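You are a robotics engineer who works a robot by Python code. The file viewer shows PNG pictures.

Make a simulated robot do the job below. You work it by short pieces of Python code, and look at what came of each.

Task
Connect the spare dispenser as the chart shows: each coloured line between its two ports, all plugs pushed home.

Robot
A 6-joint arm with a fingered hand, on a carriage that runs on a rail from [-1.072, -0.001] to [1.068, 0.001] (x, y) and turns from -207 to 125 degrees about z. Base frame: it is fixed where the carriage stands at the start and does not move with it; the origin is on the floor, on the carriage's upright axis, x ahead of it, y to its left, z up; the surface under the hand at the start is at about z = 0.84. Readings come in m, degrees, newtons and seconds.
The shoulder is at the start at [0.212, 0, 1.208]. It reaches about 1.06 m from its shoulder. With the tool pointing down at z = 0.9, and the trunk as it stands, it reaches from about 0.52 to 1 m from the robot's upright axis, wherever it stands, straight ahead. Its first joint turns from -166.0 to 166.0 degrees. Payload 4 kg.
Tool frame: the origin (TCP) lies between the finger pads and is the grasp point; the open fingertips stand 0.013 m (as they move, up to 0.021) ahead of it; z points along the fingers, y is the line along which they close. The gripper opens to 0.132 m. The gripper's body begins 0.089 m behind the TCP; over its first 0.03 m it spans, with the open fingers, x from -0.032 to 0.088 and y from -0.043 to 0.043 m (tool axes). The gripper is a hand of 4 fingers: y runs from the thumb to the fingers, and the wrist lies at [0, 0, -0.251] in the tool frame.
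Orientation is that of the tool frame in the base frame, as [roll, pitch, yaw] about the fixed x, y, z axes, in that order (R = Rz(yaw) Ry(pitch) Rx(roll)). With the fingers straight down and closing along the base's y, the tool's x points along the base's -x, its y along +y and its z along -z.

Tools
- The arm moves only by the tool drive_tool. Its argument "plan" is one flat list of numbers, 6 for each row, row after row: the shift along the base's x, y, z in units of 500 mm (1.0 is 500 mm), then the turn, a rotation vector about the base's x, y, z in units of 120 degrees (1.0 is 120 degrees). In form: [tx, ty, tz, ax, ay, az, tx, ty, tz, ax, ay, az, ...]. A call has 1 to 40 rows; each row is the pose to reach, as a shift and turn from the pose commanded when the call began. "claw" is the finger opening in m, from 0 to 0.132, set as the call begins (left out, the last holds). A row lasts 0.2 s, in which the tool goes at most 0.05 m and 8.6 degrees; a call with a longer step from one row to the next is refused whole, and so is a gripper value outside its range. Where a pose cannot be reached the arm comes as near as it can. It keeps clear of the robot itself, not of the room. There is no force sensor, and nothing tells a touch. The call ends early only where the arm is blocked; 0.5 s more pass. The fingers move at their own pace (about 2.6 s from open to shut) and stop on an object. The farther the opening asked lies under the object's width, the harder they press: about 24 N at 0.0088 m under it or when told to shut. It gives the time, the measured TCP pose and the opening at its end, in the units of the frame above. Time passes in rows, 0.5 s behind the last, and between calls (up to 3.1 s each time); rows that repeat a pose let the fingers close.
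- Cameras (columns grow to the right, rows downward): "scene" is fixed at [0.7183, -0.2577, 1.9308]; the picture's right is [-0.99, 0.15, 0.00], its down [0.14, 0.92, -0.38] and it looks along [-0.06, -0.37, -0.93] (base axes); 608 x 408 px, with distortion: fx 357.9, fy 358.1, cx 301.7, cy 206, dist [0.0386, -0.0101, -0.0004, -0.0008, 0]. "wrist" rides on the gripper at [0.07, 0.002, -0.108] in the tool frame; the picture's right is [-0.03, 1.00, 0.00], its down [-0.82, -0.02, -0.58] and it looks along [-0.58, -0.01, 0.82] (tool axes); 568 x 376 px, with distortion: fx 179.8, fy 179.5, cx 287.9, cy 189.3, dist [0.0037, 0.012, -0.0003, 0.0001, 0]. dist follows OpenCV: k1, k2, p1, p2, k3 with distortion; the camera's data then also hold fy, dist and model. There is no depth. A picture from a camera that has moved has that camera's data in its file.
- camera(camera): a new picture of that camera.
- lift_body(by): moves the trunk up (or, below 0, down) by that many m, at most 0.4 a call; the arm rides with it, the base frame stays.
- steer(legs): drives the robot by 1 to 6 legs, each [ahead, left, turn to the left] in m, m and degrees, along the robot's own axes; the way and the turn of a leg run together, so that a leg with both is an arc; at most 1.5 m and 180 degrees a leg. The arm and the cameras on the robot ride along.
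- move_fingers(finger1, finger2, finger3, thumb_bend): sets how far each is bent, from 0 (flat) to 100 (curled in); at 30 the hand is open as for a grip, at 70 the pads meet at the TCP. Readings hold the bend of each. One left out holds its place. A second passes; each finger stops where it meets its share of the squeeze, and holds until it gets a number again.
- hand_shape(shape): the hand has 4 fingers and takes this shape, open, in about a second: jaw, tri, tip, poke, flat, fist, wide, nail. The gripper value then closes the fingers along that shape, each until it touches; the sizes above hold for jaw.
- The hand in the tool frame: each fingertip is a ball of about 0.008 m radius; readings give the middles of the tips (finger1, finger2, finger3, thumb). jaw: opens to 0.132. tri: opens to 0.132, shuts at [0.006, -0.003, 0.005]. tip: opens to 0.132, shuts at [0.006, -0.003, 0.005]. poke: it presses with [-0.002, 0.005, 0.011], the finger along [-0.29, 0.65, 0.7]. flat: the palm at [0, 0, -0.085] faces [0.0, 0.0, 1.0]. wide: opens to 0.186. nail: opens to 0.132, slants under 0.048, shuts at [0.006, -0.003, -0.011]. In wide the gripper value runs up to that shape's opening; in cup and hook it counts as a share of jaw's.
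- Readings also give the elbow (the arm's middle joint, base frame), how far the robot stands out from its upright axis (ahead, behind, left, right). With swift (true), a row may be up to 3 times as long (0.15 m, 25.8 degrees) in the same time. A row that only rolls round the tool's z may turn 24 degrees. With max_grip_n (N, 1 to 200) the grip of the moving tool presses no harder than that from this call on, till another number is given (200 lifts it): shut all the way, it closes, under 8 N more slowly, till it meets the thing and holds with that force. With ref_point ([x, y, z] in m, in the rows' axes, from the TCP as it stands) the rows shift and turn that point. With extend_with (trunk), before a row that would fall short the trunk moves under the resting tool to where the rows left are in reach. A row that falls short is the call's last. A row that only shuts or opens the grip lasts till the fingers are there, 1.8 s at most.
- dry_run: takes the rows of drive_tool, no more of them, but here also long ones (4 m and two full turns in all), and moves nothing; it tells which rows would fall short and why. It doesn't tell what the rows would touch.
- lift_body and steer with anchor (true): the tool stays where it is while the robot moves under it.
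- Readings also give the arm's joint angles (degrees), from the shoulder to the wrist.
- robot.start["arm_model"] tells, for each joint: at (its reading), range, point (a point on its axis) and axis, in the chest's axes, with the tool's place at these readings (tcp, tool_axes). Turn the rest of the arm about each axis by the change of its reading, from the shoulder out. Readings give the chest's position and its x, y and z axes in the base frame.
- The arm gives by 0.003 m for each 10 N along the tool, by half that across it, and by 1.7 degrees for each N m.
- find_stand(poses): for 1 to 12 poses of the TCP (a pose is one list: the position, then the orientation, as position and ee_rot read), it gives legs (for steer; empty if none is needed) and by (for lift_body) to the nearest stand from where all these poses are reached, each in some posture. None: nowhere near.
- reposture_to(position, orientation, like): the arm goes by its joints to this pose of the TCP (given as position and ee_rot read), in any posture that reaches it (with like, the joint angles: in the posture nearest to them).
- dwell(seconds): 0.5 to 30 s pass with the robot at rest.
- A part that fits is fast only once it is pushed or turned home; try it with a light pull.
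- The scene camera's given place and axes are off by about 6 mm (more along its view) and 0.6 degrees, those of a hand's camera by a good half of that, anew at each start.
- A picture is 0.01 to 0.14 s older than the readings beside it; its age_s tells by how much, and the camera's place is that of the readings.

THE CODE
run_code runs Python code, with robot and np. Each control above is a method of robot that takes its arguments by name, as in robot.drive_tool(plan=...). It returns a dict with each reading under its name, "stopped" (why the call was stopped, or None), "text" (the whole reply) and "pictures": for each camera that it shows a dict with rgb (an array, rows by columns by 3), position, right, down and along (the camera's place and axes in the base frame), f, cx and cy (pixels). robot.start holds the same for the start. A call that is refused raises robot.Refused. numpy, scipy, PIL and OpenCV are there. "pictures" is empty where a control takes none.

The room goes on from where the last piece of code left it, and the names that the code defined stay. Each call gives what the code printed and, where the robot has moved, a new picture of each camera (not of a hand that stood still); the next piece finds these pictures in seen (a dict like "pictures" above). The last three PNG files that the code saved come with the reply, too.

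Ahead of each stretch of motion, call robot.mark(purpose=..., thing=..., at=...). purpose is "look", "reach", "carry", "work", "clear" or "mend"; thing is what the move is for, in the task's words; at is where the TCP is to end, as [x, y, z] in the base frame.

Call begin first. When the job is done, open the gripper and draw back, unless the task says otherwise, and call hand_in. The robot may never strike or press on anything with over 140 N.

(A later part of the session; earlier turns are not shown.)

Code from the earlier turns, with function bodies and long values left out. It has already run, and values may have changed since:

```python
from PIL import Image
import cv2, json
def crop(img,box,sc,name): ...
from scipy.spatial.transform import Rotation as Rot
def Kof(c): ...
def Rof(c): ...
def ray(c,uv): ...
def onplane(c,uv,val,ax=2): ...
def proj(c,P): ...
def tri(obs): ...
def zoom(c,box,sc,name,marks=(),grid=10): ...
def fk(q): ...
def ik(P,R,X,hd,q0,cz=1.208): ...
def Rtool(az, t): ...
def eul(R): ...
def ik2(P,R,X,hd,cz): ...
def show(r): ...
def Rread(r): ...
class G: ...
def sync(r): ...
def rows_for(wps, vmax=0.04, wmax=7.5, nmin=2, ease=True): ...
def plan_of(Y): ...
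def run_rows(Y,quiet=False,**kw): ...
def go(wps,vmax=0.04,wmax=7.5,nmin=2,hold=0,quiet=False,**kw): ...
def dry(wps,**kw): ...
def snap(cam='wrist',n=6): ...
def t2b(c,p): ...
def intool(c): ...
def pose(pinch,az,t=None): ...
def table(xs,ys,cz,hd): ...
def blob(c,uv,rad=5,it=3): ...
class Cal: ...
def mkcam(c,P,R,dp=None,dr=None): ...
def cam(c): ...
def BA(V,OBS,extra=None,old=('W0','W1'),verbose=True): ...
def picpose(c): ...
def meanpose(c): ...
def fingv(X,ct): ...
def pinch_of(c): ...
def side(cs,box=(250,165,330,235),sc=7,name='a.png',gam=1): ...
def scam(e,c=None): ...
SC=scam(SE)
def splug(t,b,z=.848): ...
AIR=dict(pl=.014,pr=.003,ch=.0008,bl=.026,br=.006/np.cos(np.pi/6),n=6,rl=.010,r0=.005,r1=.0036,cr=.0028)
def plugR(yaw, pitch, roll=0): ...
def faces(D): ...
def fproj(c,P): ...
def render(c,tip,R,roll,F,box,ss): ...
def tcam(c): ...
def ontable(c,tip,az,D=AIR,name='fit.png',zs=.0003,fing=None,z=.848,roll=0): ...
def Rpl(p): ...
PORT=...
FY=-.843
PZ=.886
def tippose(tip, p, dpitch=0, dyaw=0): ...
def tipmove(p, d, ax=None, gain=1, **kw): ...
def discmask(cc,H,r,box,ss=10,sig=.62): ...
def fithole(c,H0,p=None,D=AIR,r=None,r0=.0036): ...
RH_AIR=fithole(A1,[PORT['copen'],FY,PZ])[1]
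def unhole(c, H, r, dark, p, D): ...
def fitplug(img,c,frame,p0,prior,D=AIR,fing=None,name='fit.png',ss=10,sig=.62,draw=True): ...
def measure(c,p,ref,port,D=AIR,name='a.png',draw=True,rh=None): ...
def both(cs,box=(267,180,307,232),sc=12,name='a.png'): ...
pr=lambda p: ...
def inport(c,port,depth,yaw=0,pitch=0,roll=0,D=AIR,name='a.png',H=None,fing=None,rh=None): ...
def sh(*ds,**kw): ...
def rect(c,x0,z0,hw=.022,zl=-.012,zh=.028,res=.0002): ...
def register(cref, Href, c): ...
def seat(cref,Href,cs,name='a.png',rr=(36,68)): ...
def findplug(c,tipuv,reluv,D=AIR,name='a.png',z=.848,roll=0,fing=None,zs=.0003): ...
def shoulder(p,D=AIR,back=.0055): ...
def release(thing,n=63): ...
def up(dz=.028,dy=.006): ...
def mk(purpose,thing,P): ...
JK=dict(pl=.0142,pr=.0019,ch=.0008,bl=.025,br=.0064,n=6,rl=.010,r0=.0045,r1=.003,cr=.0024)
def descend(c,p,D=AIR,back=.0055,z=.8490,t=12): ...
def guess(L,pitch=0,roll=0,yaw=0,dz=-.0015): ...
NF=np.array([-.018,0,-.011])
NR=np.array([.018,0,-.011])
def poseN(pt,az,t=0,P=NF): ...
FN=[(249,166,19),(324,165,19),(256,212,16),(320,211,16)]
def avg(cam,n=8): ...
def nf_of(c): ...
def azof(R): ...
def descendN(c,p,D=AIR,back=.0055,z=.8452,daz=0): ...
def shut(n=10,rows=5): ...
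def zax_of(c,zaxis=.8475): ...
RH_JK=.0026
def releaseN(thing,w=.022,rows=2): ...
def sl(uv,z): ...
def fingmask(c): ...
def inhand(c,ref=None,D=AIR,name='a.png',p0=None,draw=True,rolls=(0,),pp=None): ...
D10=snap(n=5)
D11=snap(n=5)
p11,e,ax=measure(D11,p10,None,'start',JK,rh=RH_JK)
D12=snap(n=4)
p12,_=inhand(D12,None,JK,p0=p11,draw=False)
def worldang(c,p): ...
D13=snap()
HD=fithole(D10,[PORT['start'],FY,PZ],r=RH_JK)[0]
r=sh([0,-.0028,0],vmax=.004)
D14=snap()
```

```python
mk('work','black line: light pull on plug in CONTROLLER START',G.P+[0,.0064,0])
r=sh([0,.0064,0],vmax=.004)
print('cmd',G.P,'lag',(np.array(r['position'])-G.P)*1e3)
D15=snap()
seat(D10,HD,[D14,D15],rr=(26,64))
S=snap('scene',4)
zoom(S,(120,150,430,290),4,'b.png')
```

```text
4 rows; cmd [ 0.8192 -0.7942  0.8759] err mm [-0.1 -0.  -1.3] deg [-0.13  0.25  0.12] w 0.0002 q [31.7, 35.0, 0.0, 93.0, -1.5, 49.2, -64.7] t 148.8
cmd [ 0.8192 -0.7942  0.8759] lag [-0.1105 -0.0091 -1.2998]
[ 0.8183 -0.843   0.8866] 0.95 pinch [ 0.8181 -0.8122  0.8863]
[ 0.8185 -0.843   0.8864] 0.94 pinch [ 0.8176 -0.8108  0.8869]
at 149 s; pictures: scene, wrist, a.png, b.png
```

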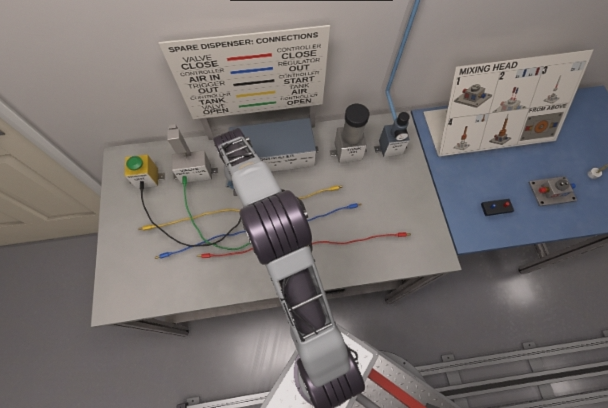

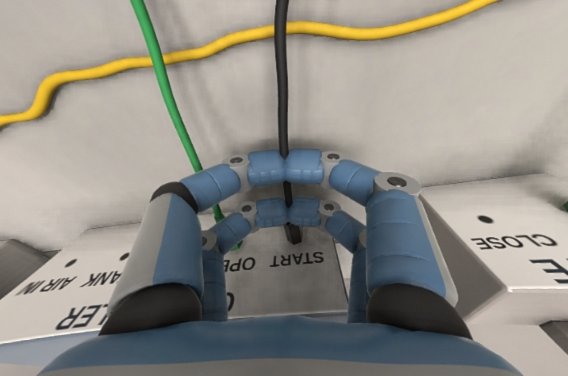

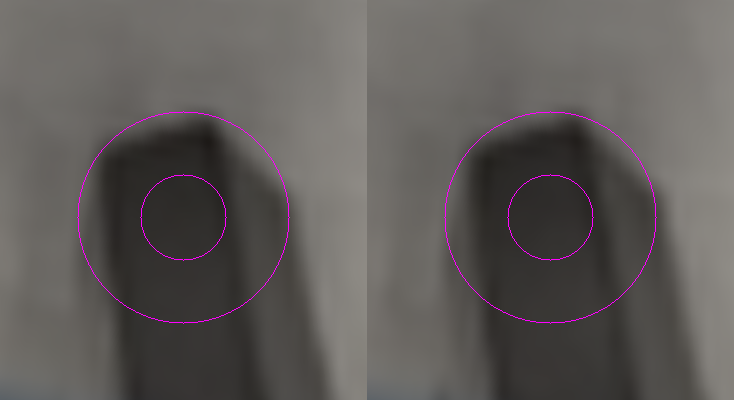

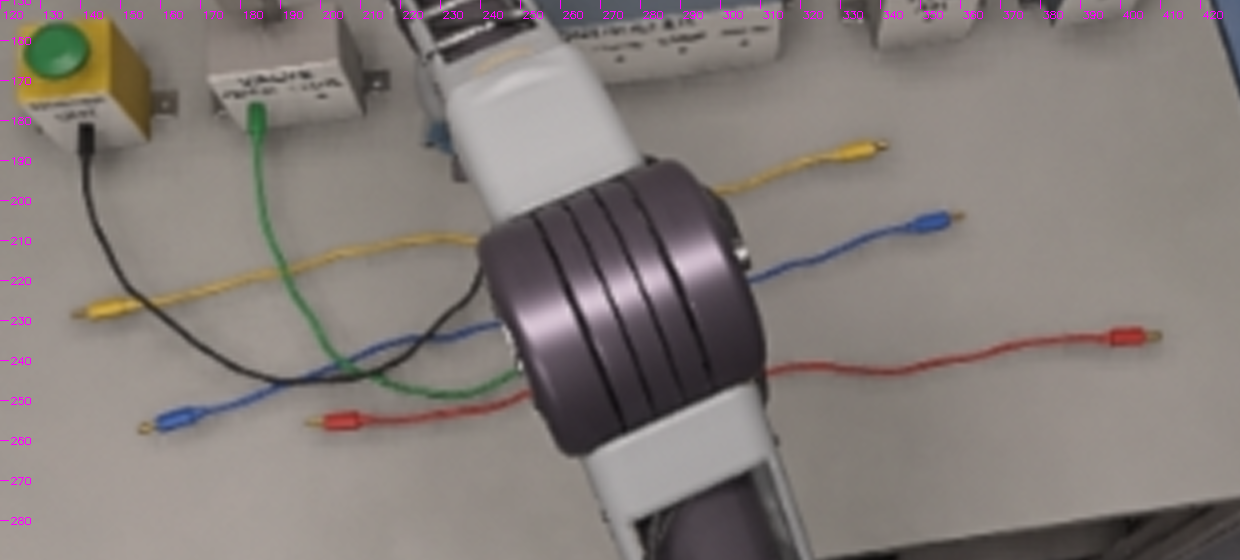

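```python
S=snap('scene',10)
def topview(S,x0=.2,x1=1.3,y0=-.88,y1=-.42,res=.0008,z=.844,name='a.png',grid=.05,marks=()):
    xs=np.arange(x1,x0,-res);ys=np.arange(y0,y1,res)
    X,Y=np.meshgrid(xs,ys);uv=proj(SC,np.c_[X.ravel(),Y.ravel(),np.full(X.size,z)]).reshape(*X.shape,2).astype(np.float32)
    im=np.clip(cv2.remap(S['f32'].astype(np.float32),uv[...,0],uv[...,1],cv2.INTER_CUBIC),0,255).astype(np.uint8).copy()
    for x in np.arange(np.ceil(x0/grid)*grid,x1,grid):
        u=int((x1-x)/res);cv2.line(im,(u,0),(u,8),(255,0,255),1);cv2.putText(im,'%.2f'%x,(u-14,20),0,.35,(255,0,255),1)
        for y in np.arange(np.ceil(y0/grid)*grid,y1,grid): cv2.circle(im,(u,int((y-y0)/res)),1,(255,0,255),-1)
    for y in np.arange(np.ceil(y0/grid)*grid,y1,grid):
        v=int((y-y0)/res);cv2.putText(im,'%.2f'%y,(2,v+4),0,.35,(255,0,255),1)
    for m in marks: cv2.circle(im,(int((x1-m[0])/res),int((m[1]-y0)/res)),int((m[2] if len(m)>2 else .002)/res),(0,255,255),1)
    Image.fromarray(im).save(name)
topview(S)
topview(S,.78,1.22,-.86,-.5,.0004,name='b.png',grid=.02)
for x,y,az in[(.94,-.572,2),(.80,-.555,-5),(.80,-.54,-15),(1.08,-.605,7),(1.13,-.70,3),(.372,-.56,173)]:
    P,R=poseN([x,y,.85],az); print(x,y,az,robot.find_stand(poses=[[*map(float,P),*map(float,Rot.from_matrix(R).as_euler('xyz',degrees=True))]])['text'][:200])
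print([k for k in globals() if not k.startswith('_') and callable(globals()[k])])
```

```text
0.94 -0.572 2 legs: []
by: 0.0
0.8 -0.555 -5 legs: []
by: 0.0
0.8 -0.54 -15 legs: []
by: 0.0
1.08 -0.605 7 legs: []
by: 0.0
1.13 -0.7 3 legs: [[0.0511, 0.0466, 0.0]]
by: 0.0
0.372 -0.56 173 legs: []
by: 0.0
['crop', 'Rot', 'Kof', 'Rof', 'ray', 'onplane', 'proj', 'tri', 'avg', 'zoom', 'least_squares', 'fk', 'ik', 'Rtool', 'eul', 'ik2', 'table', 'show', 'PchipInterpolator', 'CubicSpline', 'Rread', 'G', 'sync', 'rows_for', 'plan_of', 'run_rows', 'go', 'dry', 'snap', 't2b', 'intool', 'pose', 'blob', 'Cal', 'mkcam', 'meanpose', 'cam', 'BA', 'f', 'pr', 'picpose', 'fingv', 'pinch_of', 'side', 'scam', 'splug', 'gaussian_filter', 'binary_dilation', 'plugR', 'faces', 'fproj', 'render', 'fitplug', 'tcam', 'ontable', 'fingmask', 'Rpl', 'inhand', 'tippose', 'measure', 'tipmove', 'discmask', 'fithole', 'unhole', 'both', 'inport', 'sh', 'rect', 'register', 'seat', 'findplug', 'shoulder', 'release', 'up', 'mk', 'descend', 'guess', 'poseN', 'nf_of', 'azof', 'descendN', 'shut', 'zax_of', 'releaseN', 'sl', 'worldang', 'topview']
at 149 s; pictures: scene, wrist, a.png, b.png
```

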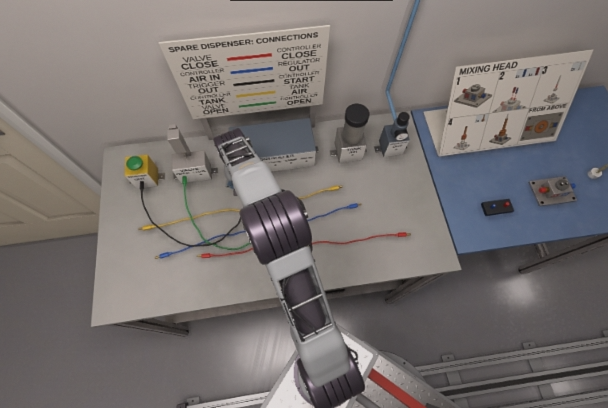

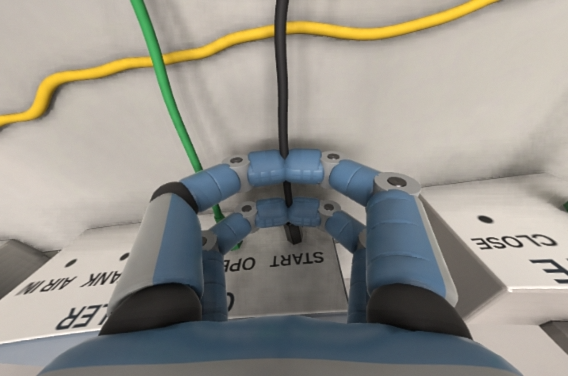

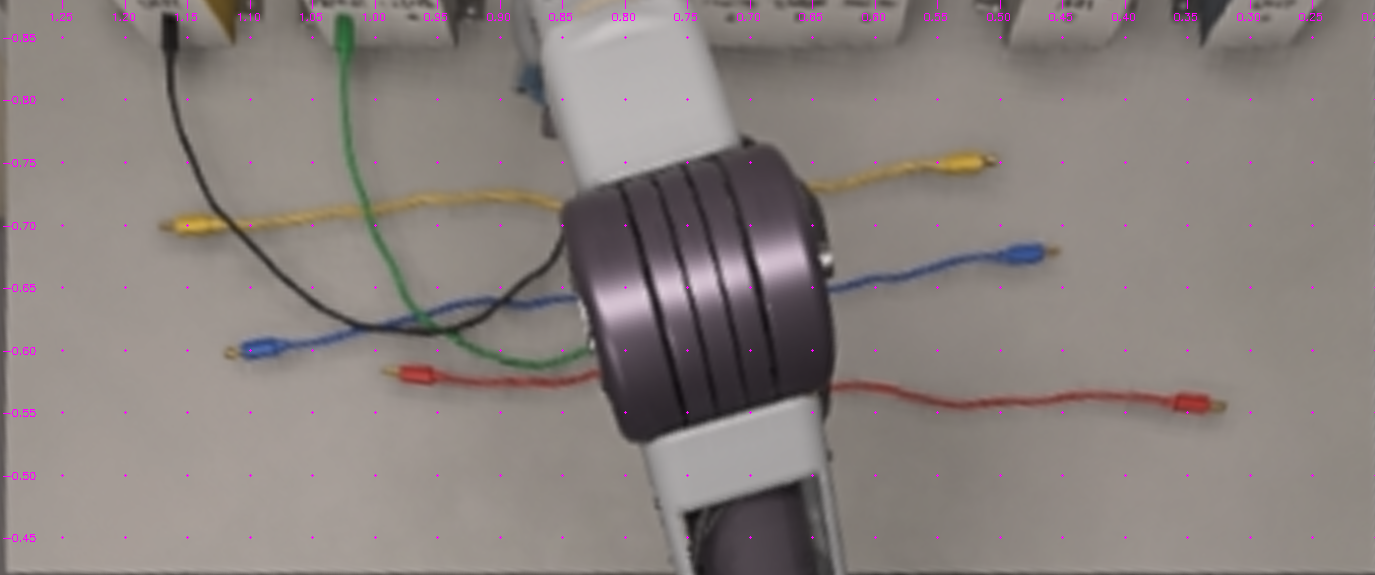

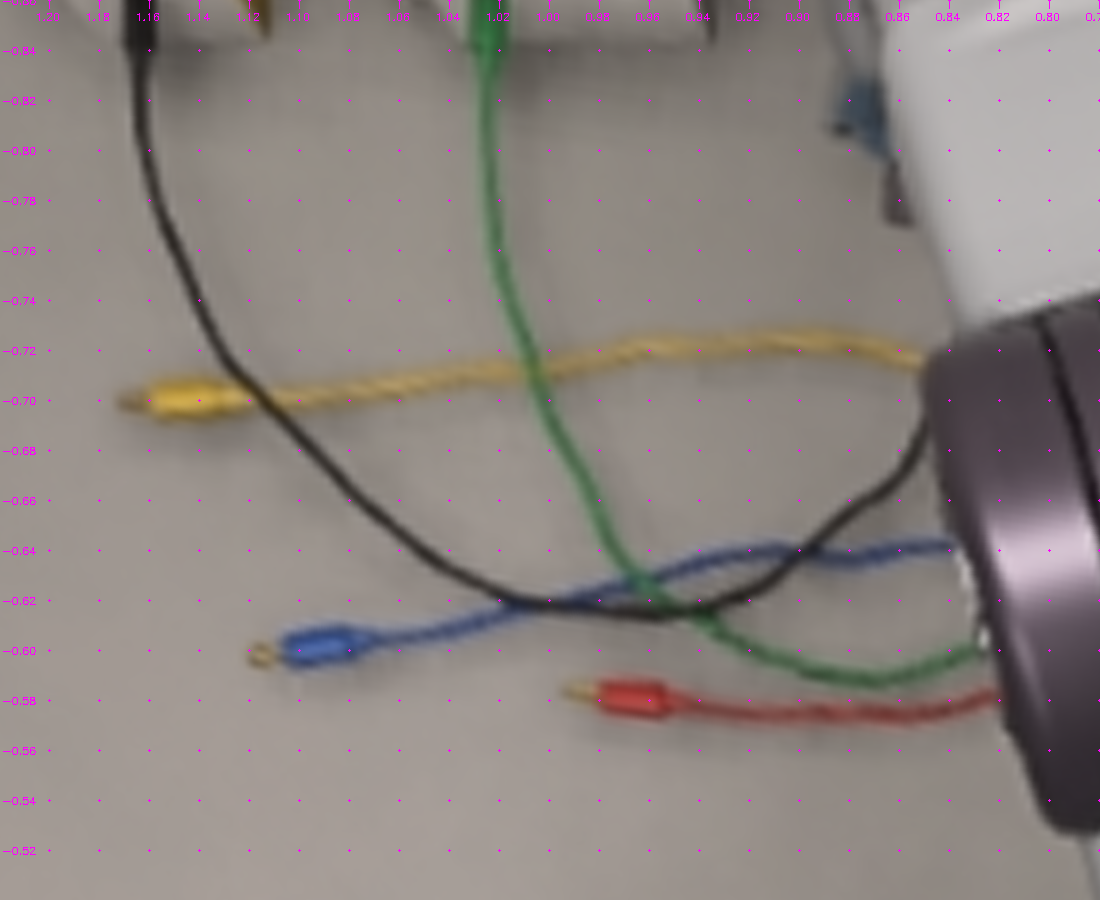

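```python
print(NF,NR,AIR,G.pp)
W=[up(),poseN([.86,-.73,.93],-70),poseN([.94,-.60,.905],-18),poseN([.948,-.579,.877],-11)]
dry(W)
```

```text
[-0.018  0.    -0.011] [ 0.018  0.    -0.011] {'pl': 0.0142, 'pr': 0.003, 'ch': 0.0008, 'bl': 0.025, 'br': 0.0068, 'n': 6, 'rl': 0.01, 'r0': 0.005, 'r1': 0.0036, 'cr': 0.0028} (-3, 2)
every row is in reach
fingertips at the last pose, as now bent (base frame): [[0.914, -0.569, 0.877], [0.95, -0.574, 0.876], [0.947, -0.585, 0.877], [0.912, -0.578, 0.877]]
at 149 s; pictures: scene, wrist
```

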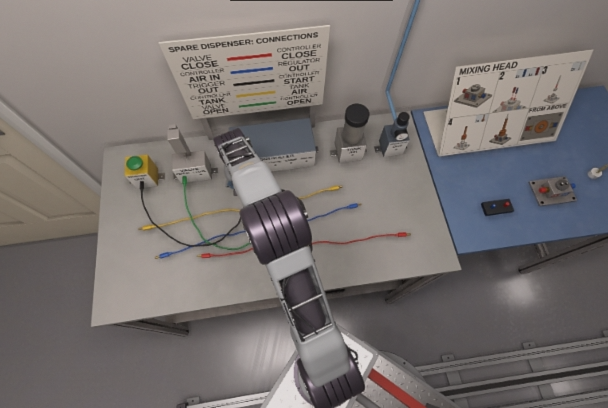

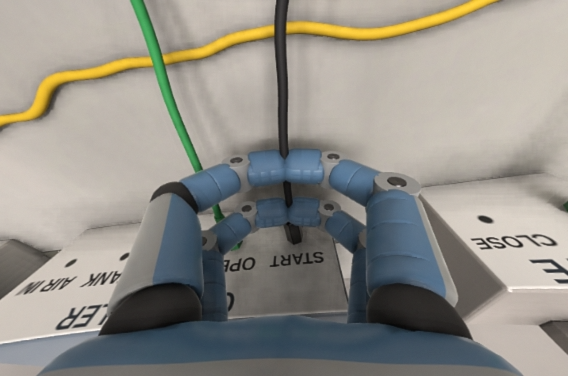

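```python
releaseN('black line plug in CONTROLLER START',w=.018)
W=[up(),poseN([.86,-.73,.93],-70),poseN([.94,-.60,.905],-18),poseN([.948,-.579,.877],-10)]
mk('reach','red line: left plug',poseN([.948,-.579,.8452],-10)[0])
r=go(W)
E0=snap(); S=snap('scene',4)
zoom(E0,(200,90,380,270),6,'a.png')
zoom(S,(120,150,330,280),5,'b.png')
print(r['fingertips'],r['width'])
```

```text
15 rows; cmd [ 0.9303 -0.5759  0.866 ] err mm [ 2.1  1.1 -0.4] deg [-0.59  0.1   0.2 ] w 0.0192 q [10.8, 21.1, 0.0, 119.5, -0.8, 39.1, -132.5] t 153.5
[[0.0177, 0.0165, -0.0115], [-0.0182, 0.0167, -0.0112], [-0.018, -0.0173, -0.0109], [0.018, -0.0165, -0.0113]] 0.0192
at 153 s; pictures: scene, wrist, a.png, b.png
```

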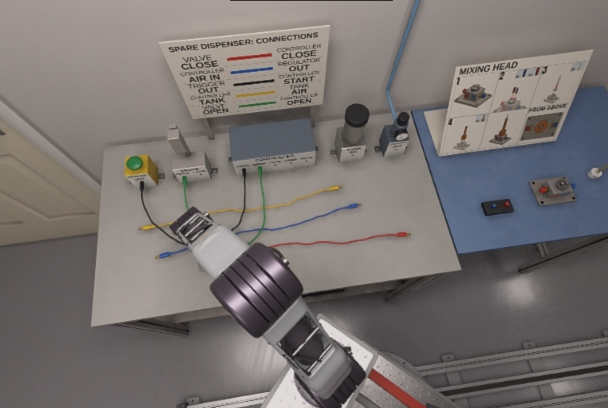

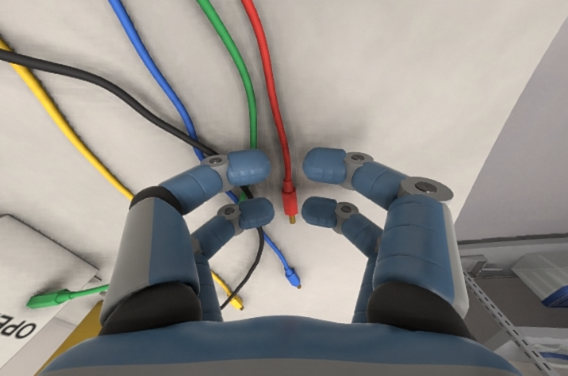

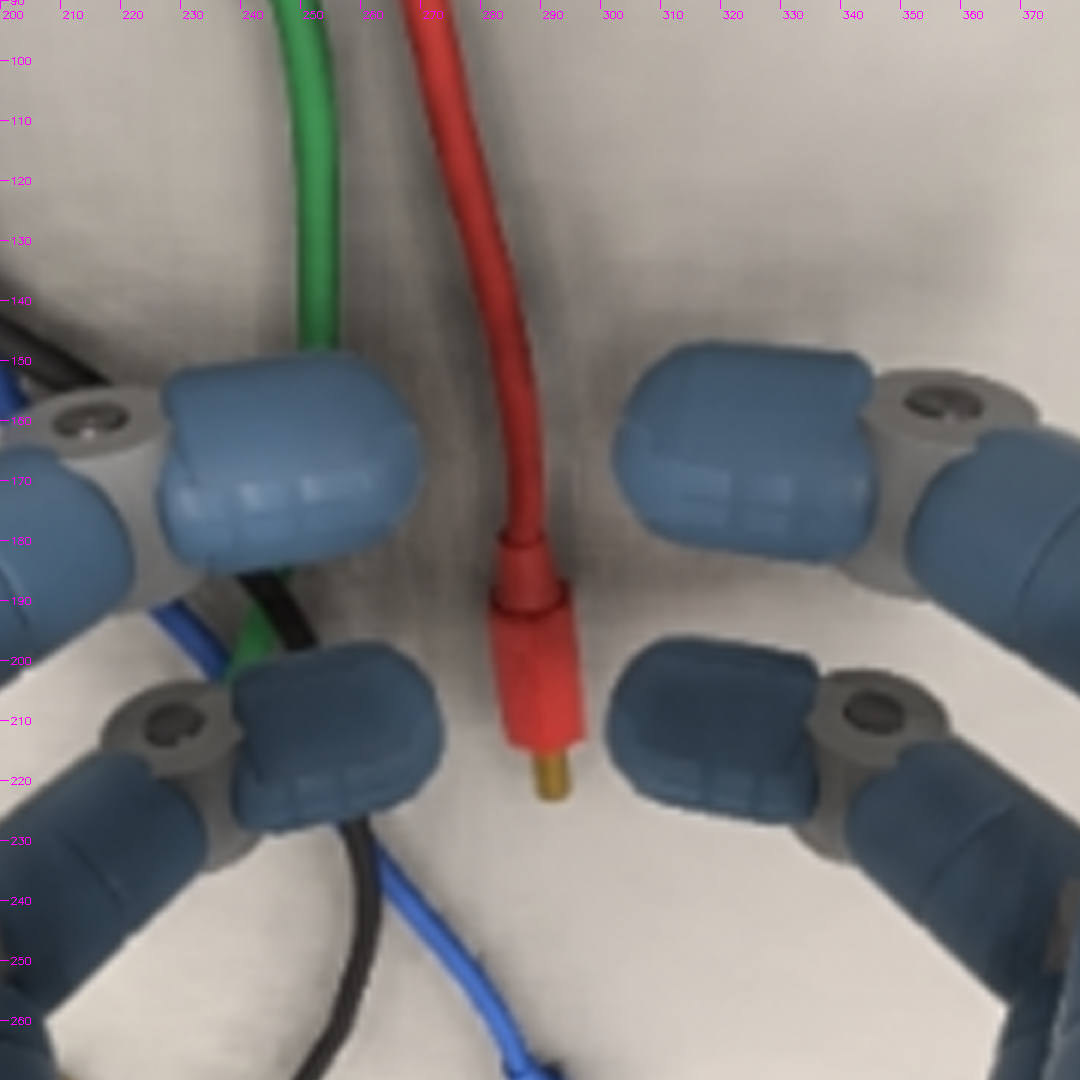

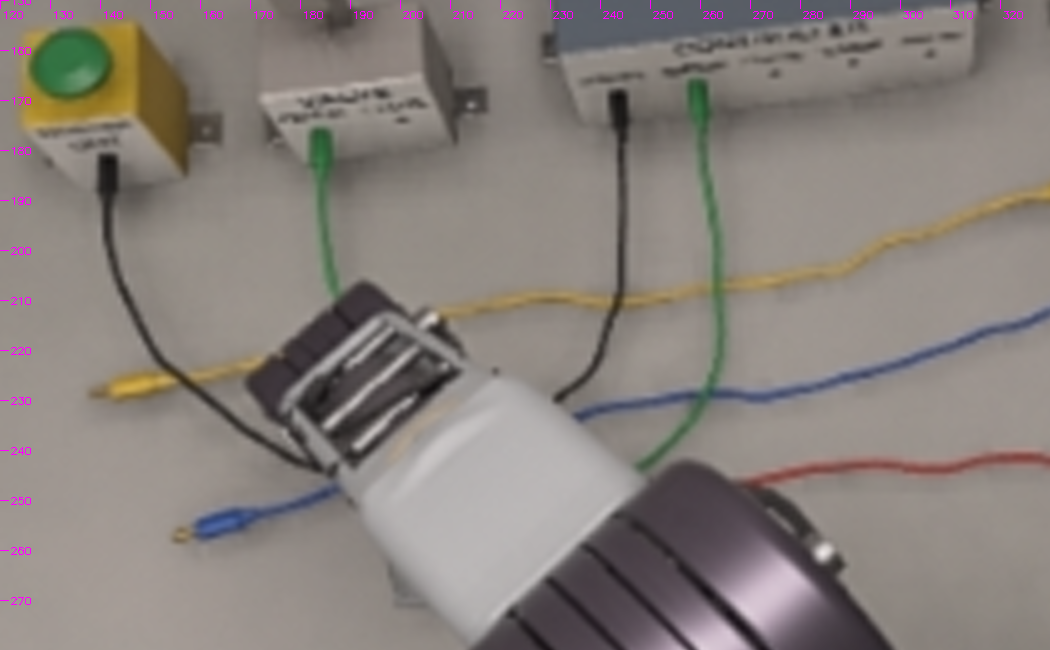

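```python
pE=findplug(E0,(292,222),(287,181),AIR,roll=[0,15,30,45],fing=FN)
cc=cam(E0)
def lateral(pts,q,az):
    a=np.array([np.cos(np.radians(az)),np.sin(np.radians(az)),0]);l=np.array([-a[1],a[0],0])
    for n,uv in pts: 
        X=onplane(cc,uv,.8438); print(n,uv,X.round(4),'along,lat mm',round((X-q)@a*1e3,1),round((X-q)@l*1e3,1))
q=shoulder(pE)
print(q, azof(cc['tR']), nf_of(E0))
lateral([('red',(287.3,170)),('red',(286.3,150)),('red',(284.5,140)),('red',(282,130)),('red',(279,120)),('red',(273.5,100)),('green',(253,147)),('green',(253,135)),('green',(253,120)),('green',(252,105))],q,-10)
```

```text
by hand: len 0.0478 az -5.5 | fit tip [ 0.9904 -0.583   0.848 ] az,pitch,roll [-5.2 -0.1  1.6] rms 8.4
[ 0.9459 -0.5789  0.8495] -9.845343098872325 [ 0.9502 -0.5795  0.8767]
red (287.3, 170) [ 0.9353 -0.577   0.8438] along,lat mm -10.7 0.1
red (286.3, 150) [ 0.9182 -0.5743  0.8438] along,lat mm -28.0 -0.3
red (284.5, 140) [ 0.9103 -0.5741  0.8438] along,lat mm -35.8 -1.4
red (282, 130) [ 0.9029 -0.5743  0.8438] along,lat mm -43.1 -2.9
red (279, 120) [ 0.8958 -0.5749  0.8438] along,lat mm -50.0 -4.7
red (273.5, 100) [ 0.8831 -0.5757  0.8438] along,lat mm -62.4 -7.7
green (253, 147) [ 0.9112 -0.5984  0.8438] along,lat mm -30.8 -25.2
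green (253, 135) [ 0.9024 -0.5956  0.8438] along,lat mm -39.9 -23.9
green (253, 120) [ 0.8925 -0.5924  0.8438] along,lat mm -50.2 -22.6
green (252, 105) [ 0.8833 -0.5902  0.8438] along,lat mm -59.7 -21.9
at 153 s; pictures: a.png
```

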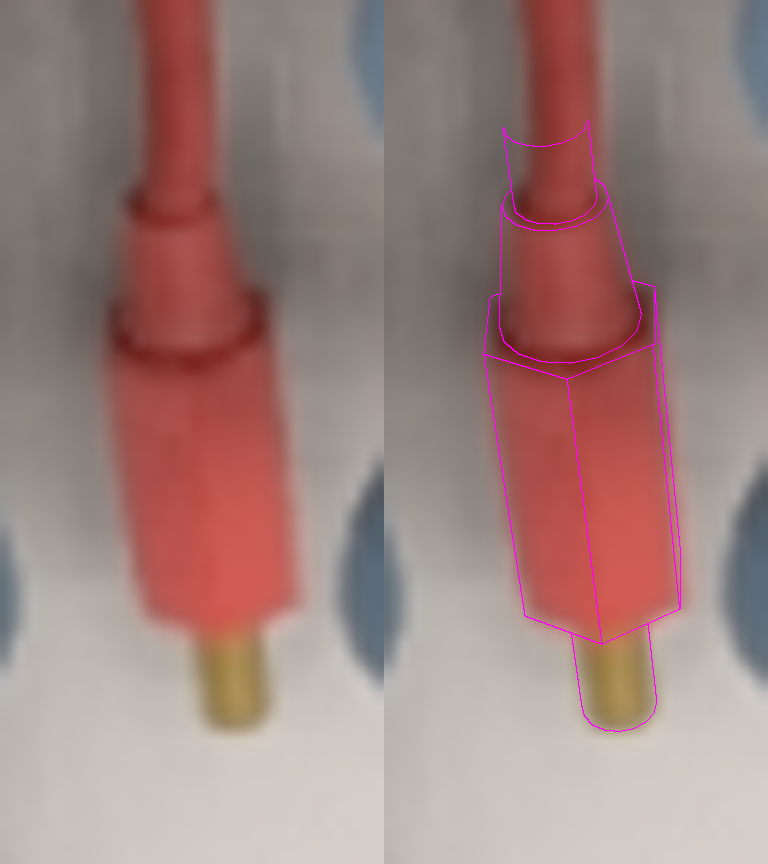

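```python
r=descendN(E0,pE,daz=-7.6)
E1=snap()
zoom(E1,(200,110,380,270),6,'a.png')
print(r['fingertips'])
```

```text
4 rows; cmd [ 0.9261 -0.5745  0.8342] err mm [ 1.5 -2.   4. ] deg [-0.92  0.01  0.15] w 0.0191 q [11.2, 23.5, 0.0, 121.4, -0.9, 34.3, -129.7] t 154.8
[[0.0177, 0.0165, -0.0115], [-0.0182, 0.0167, -0.0112], [-0.0182, -0.0171, -0.0123], [0.018, -0.0165, -0.0113]]
at 155 s; pictures: scene, wrist, a.png
```

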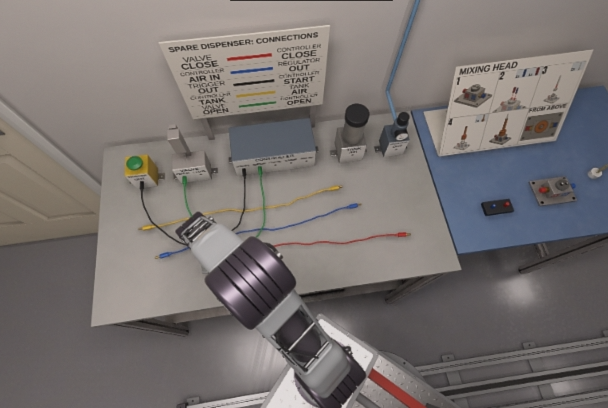

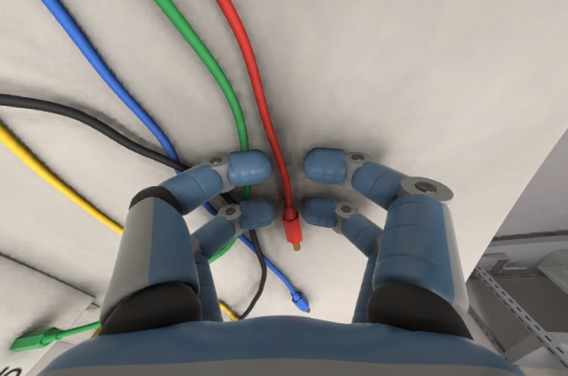

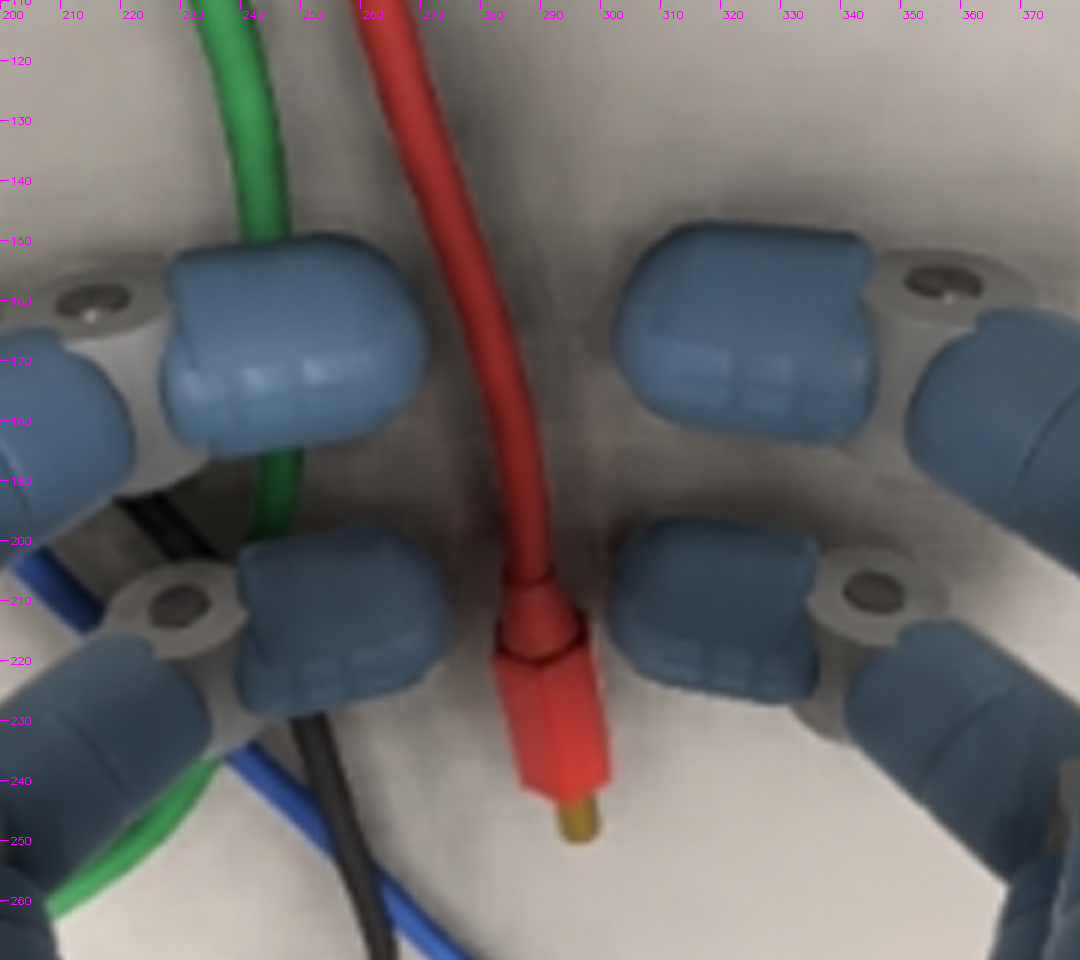

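```python
shut(12,4)
mk('carry','red line: first plug to VALVE CLOSE',poseN([PORT['vclose'],FY+.06,PZ],-90)[0])
r=sh([0,0,.028],vmax=.008)
E2=snap()
zoom(E2,(200,110,380,270),6,'b.png')
print(r['fingertips'])
p,ref=inhand(E2,None,AIR,p0=guess(.047,0,0,3),rolls=(0,15,30,45))
```

```text
4 rows; cmd [ 0.9261 -0.5745  0.8342] err mm [ 0.6 -1.9  3.1] deg [-1.06 -0.17  0.14] w 0.004 q [11.3, 23.6, 0.0, 121.3, -0.8, 34.2, -129.8] t 156.5
0.004 [[0.018, 0.004, -0.0109], [-0.0173, 0.0025, -0.0134], [-0.0177, -0.014, -0.0117], [0.0176, -0.0123, -0.0107]]
6 rows; cmd [ 0.9261 -0.5745  0.8622] err mm [-0.  -0.8 -0.3] deg [-0.19  0.04  0.05] w 0.0017 q [11.3, 21.1, 0.0, 120.2, -0.4, 38.4, -130.3] t 158.0
[[0.018, 0.004, -0.0109], [-0.0181, 0.0034, -0.0124], [-0.0186, -0.0124, -0.011], [0.0176, -0.0123, -0.0107]]
tip mm (from pinch) [46.7 -4.6 -5.2] yaw/pitch/roll [ 0.6 -3.5 24.4] pinch in plug [-46.9   0.6   2.3] rms 11.2 px [283.46 246.34]
at 158 s; pictures: scene, wrist, b.png, a.png
```

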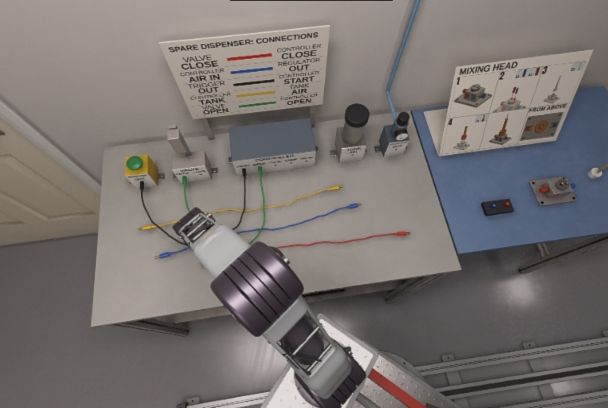

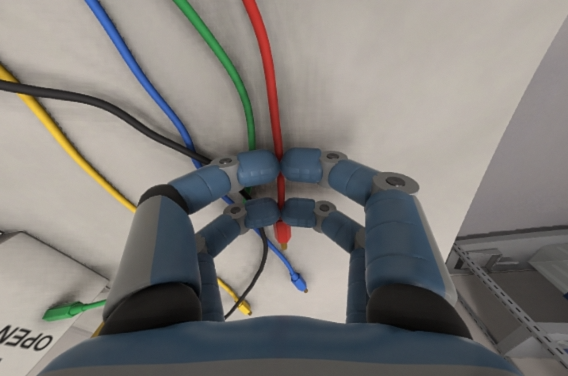

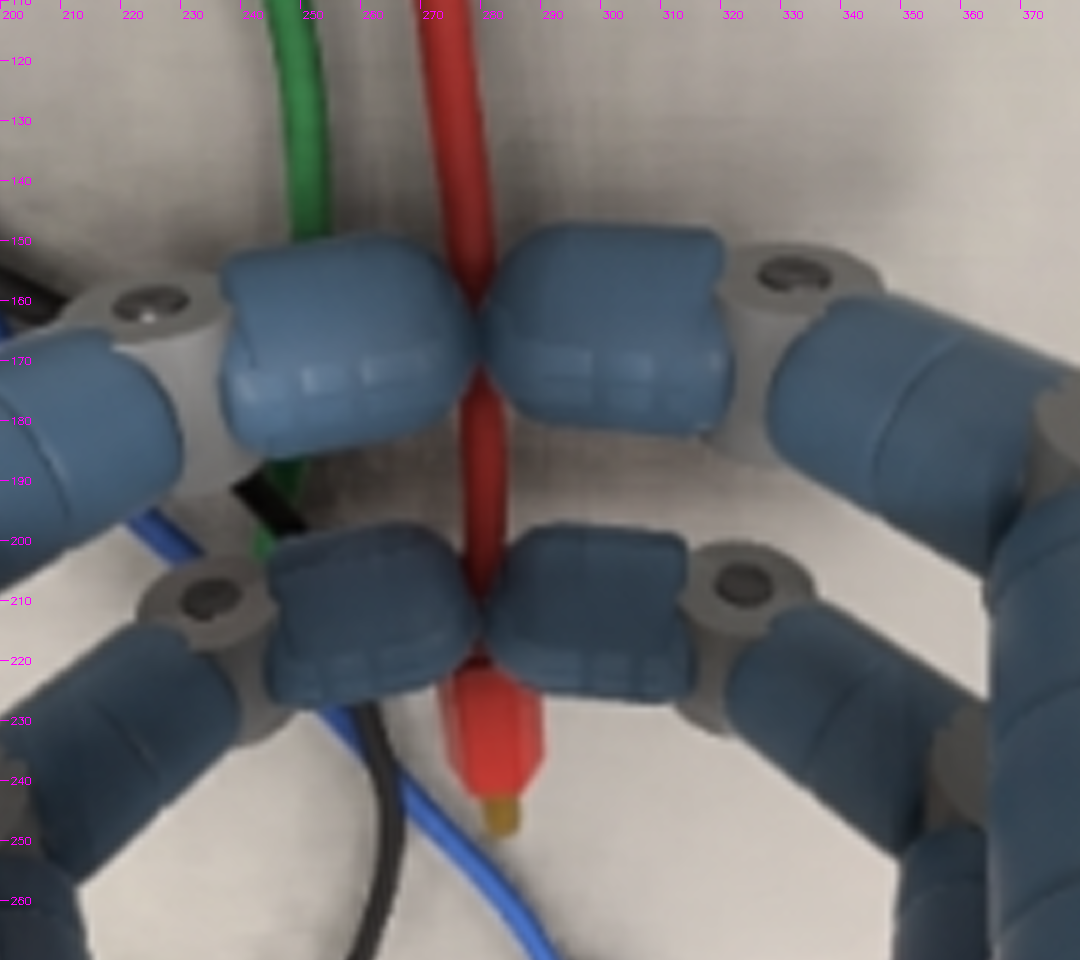

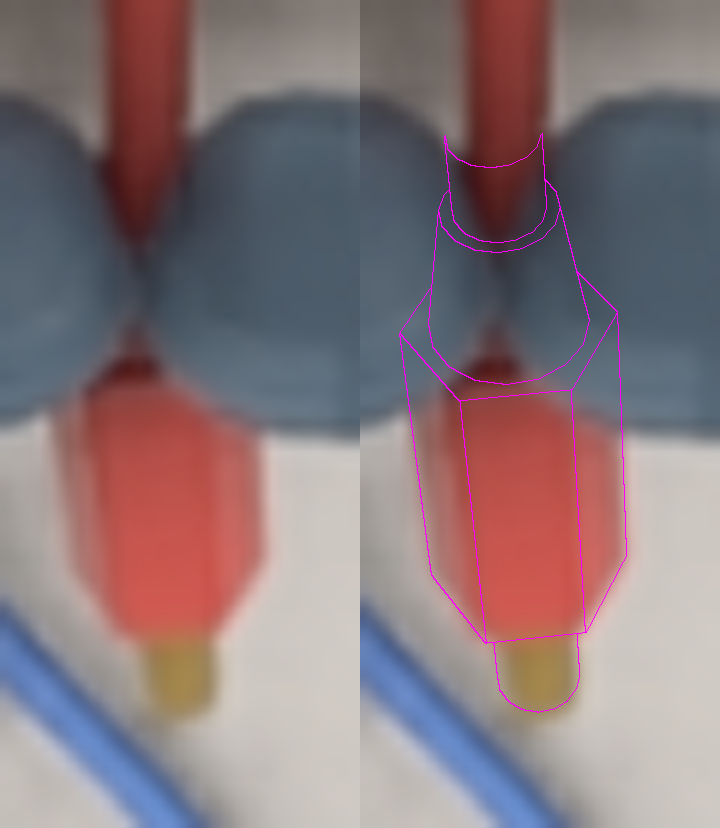

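```python
PORT['vclose']=.9585;PORT['cclose']=.7142;PORT['ctank']=.6622
T=tippose([PORT['vclose'],FY+.013,PZ+.0005],p)
W=[poseN([.945,-.62,.905],-35,1),(T[0]+[-.004,.05,.016],Rtool(-82,3)),T]
mk('carry','red line: first plug to VALVE CLOSE',T[0])
r=go(W,vmax=.035)
E3=snap()
p,d,ax=measure(E3,p,None,'vclose',AIR)
zoom(E3,(220,170,350,300),7,'b.png')
```

```text
13 rows; cmd [ 0.9638 -0.7658  0.8767] err mm [-0.2 -1.6 -0.1] deg [-0.2   0.44 -0.14] w 0.0002 q [18.1, 38.2, 0.0, 86.7, -2.8, 52.1, -57.7] t 161.0
tip mm (from pinch) [46.7 -4.2 -5.3] yaw/pitch/roll [ 1.5 -2.1 30.5] pinch in plug [-46.9   0.9   3.6] rms 6.6 px [283.93 246.22]
hole px [283.79 254.58] [ 0.9588 -0.843   0.8849] rms 3.8 | tip-hole mm [ 0.8 13.7 -0. ] | world yaw,pitch 0.8 1.6 | tip(cmd)-tip [-0.7 -0.7  1.5]
at 161 s; pictures: scene, wrist, a.png, b.png
```

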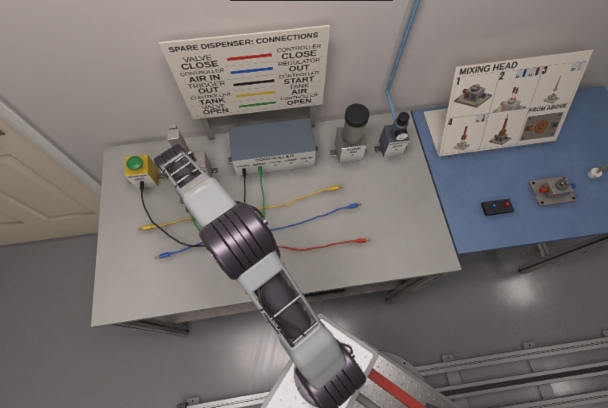

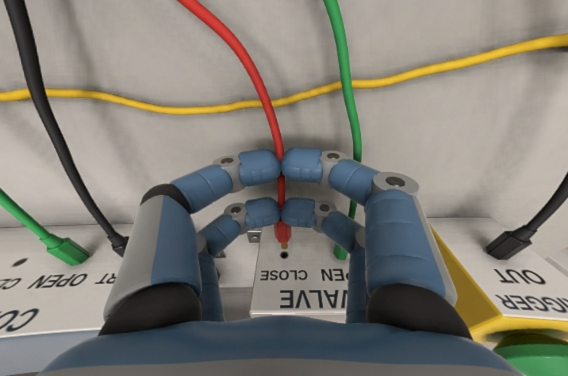

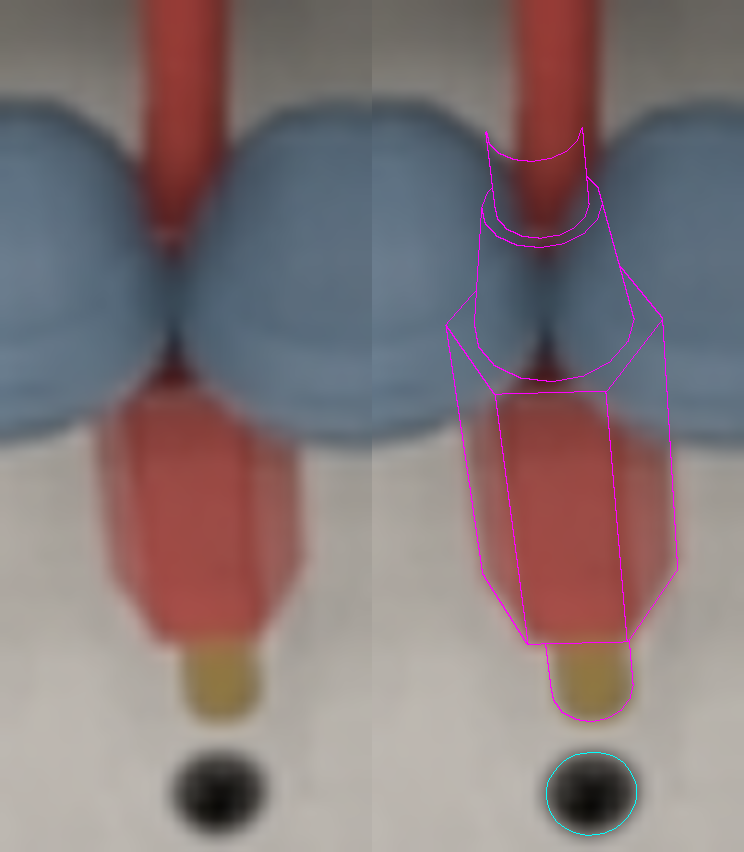

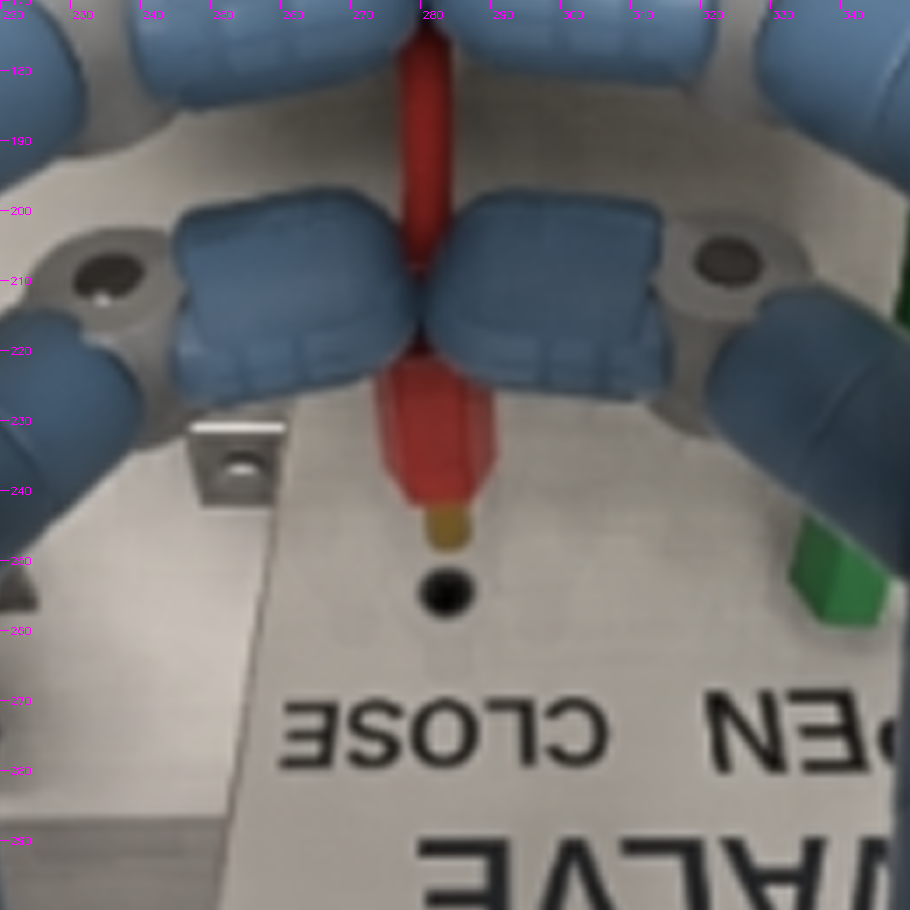

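```python
r=go([tipmove(p,[-d[0],-(d[1]-.003),-d[2]+.0003])],vmax=.008)
E4=snap()
p,d,ax=measure(E4,p,None,'vclose',AIR)
```

```text
3 rows; cmd [ 0.963  -0.7765  0.8771] err mm [ 1.4 -0.5 -0.8] deg [-0.3   0.44 -0.04] w 0.0002 q [18.5, 39.4, 0.0, 84.5, -2.8, 53.1, -58.3] t 162.2
tip mm (from pinch) [46.8 -4.1 -5.3] yaw/pitch/roll [ 1.7 -2.1 29.7] pinch in plug [-46.9   1.    3.6] rms 5.8 px [283.98 246.24]
hole px [282.93 247.82] [ 0.9582 -0.843   0.8846] rms 4.1 | tip-hole mm [ 1.   1.8 -0.5] | world yaw,pitch 1.0 1.7 | tip(cmd)-tip [-1.   0.5  2.5]
at 162 s; pictures: scene, wrist, a.png
```

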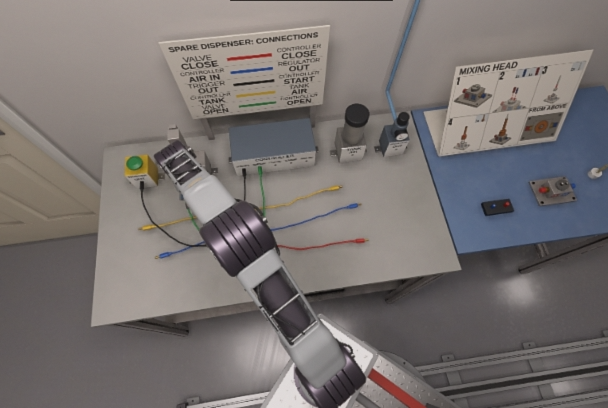

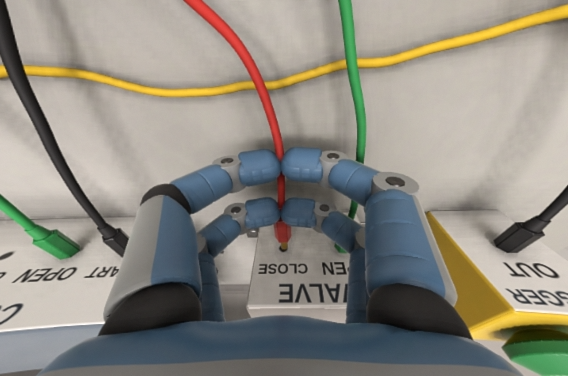

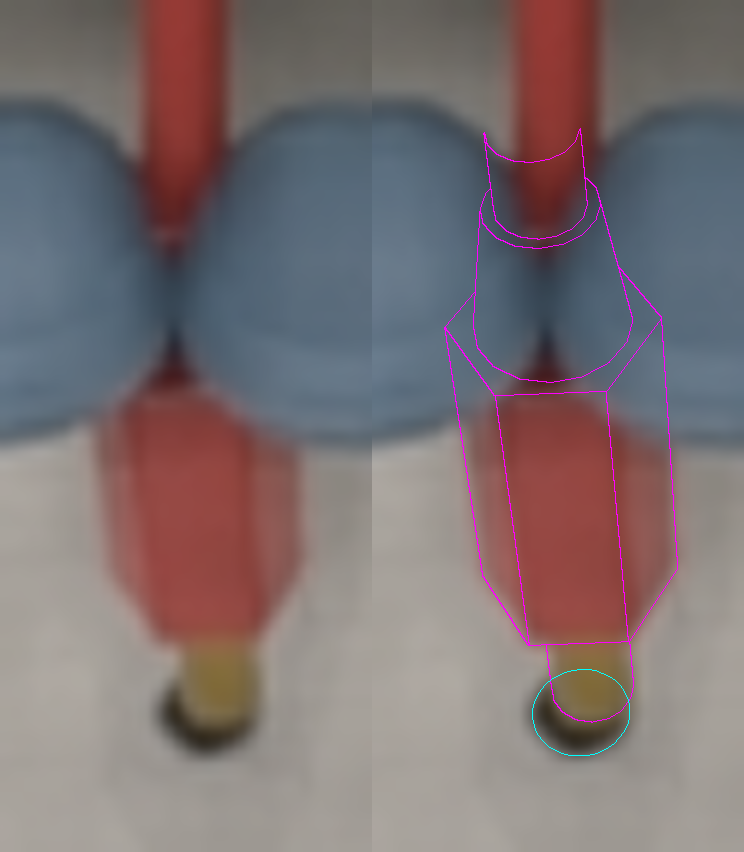

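```python
mk('work','red line: push plug home in VALVE CLOSE',G.P+[-.001,-.021,.0007])
r=sh([-.0011,-.0006,.0007],[-.0012,-.007,.0007],vmax=.003)
E5=snap()
HE=fithole(E3,[PORT['vclose'],FY,PZ],r=RH_AIR)[0]
seat(E3,HE,[E4,E5])
p2,_=inhand(E5,None,AIR,p0=p,name='b.png'); print(worldang(E5,p2))
```

```text
5 rows; cmd [ 0.9618 -0.7835  0.8778] err mm [ 0.3  2.2 -1.6] deg [-0.2   0.44 -0.04] w 0.0002 q [18.8, 39.8, 0.0, 83.5, -2.8, 53.7, -58.6] t 163.4
[ 0.9582 -0.843   0.8845] 0.98 pinch [ 0.9638 -0.7943  0.8863]
[ 0.957  -0.843   0.8861] 0.98 pinch [ 0.962  -0.7985  0.889 ]
tip mm (from pinch) [46.8 -4.4 -5. ] yaw/pitch/roll [ 2.  -2.2 29.1] pinch in plug [-46.9   1.5   3.2] rms 6.4 px [283.73 246.55]
(np.float64(1.2), np.float64(1.5))
at 163 s; pictures: scene, wrist, a.png, b.png
```

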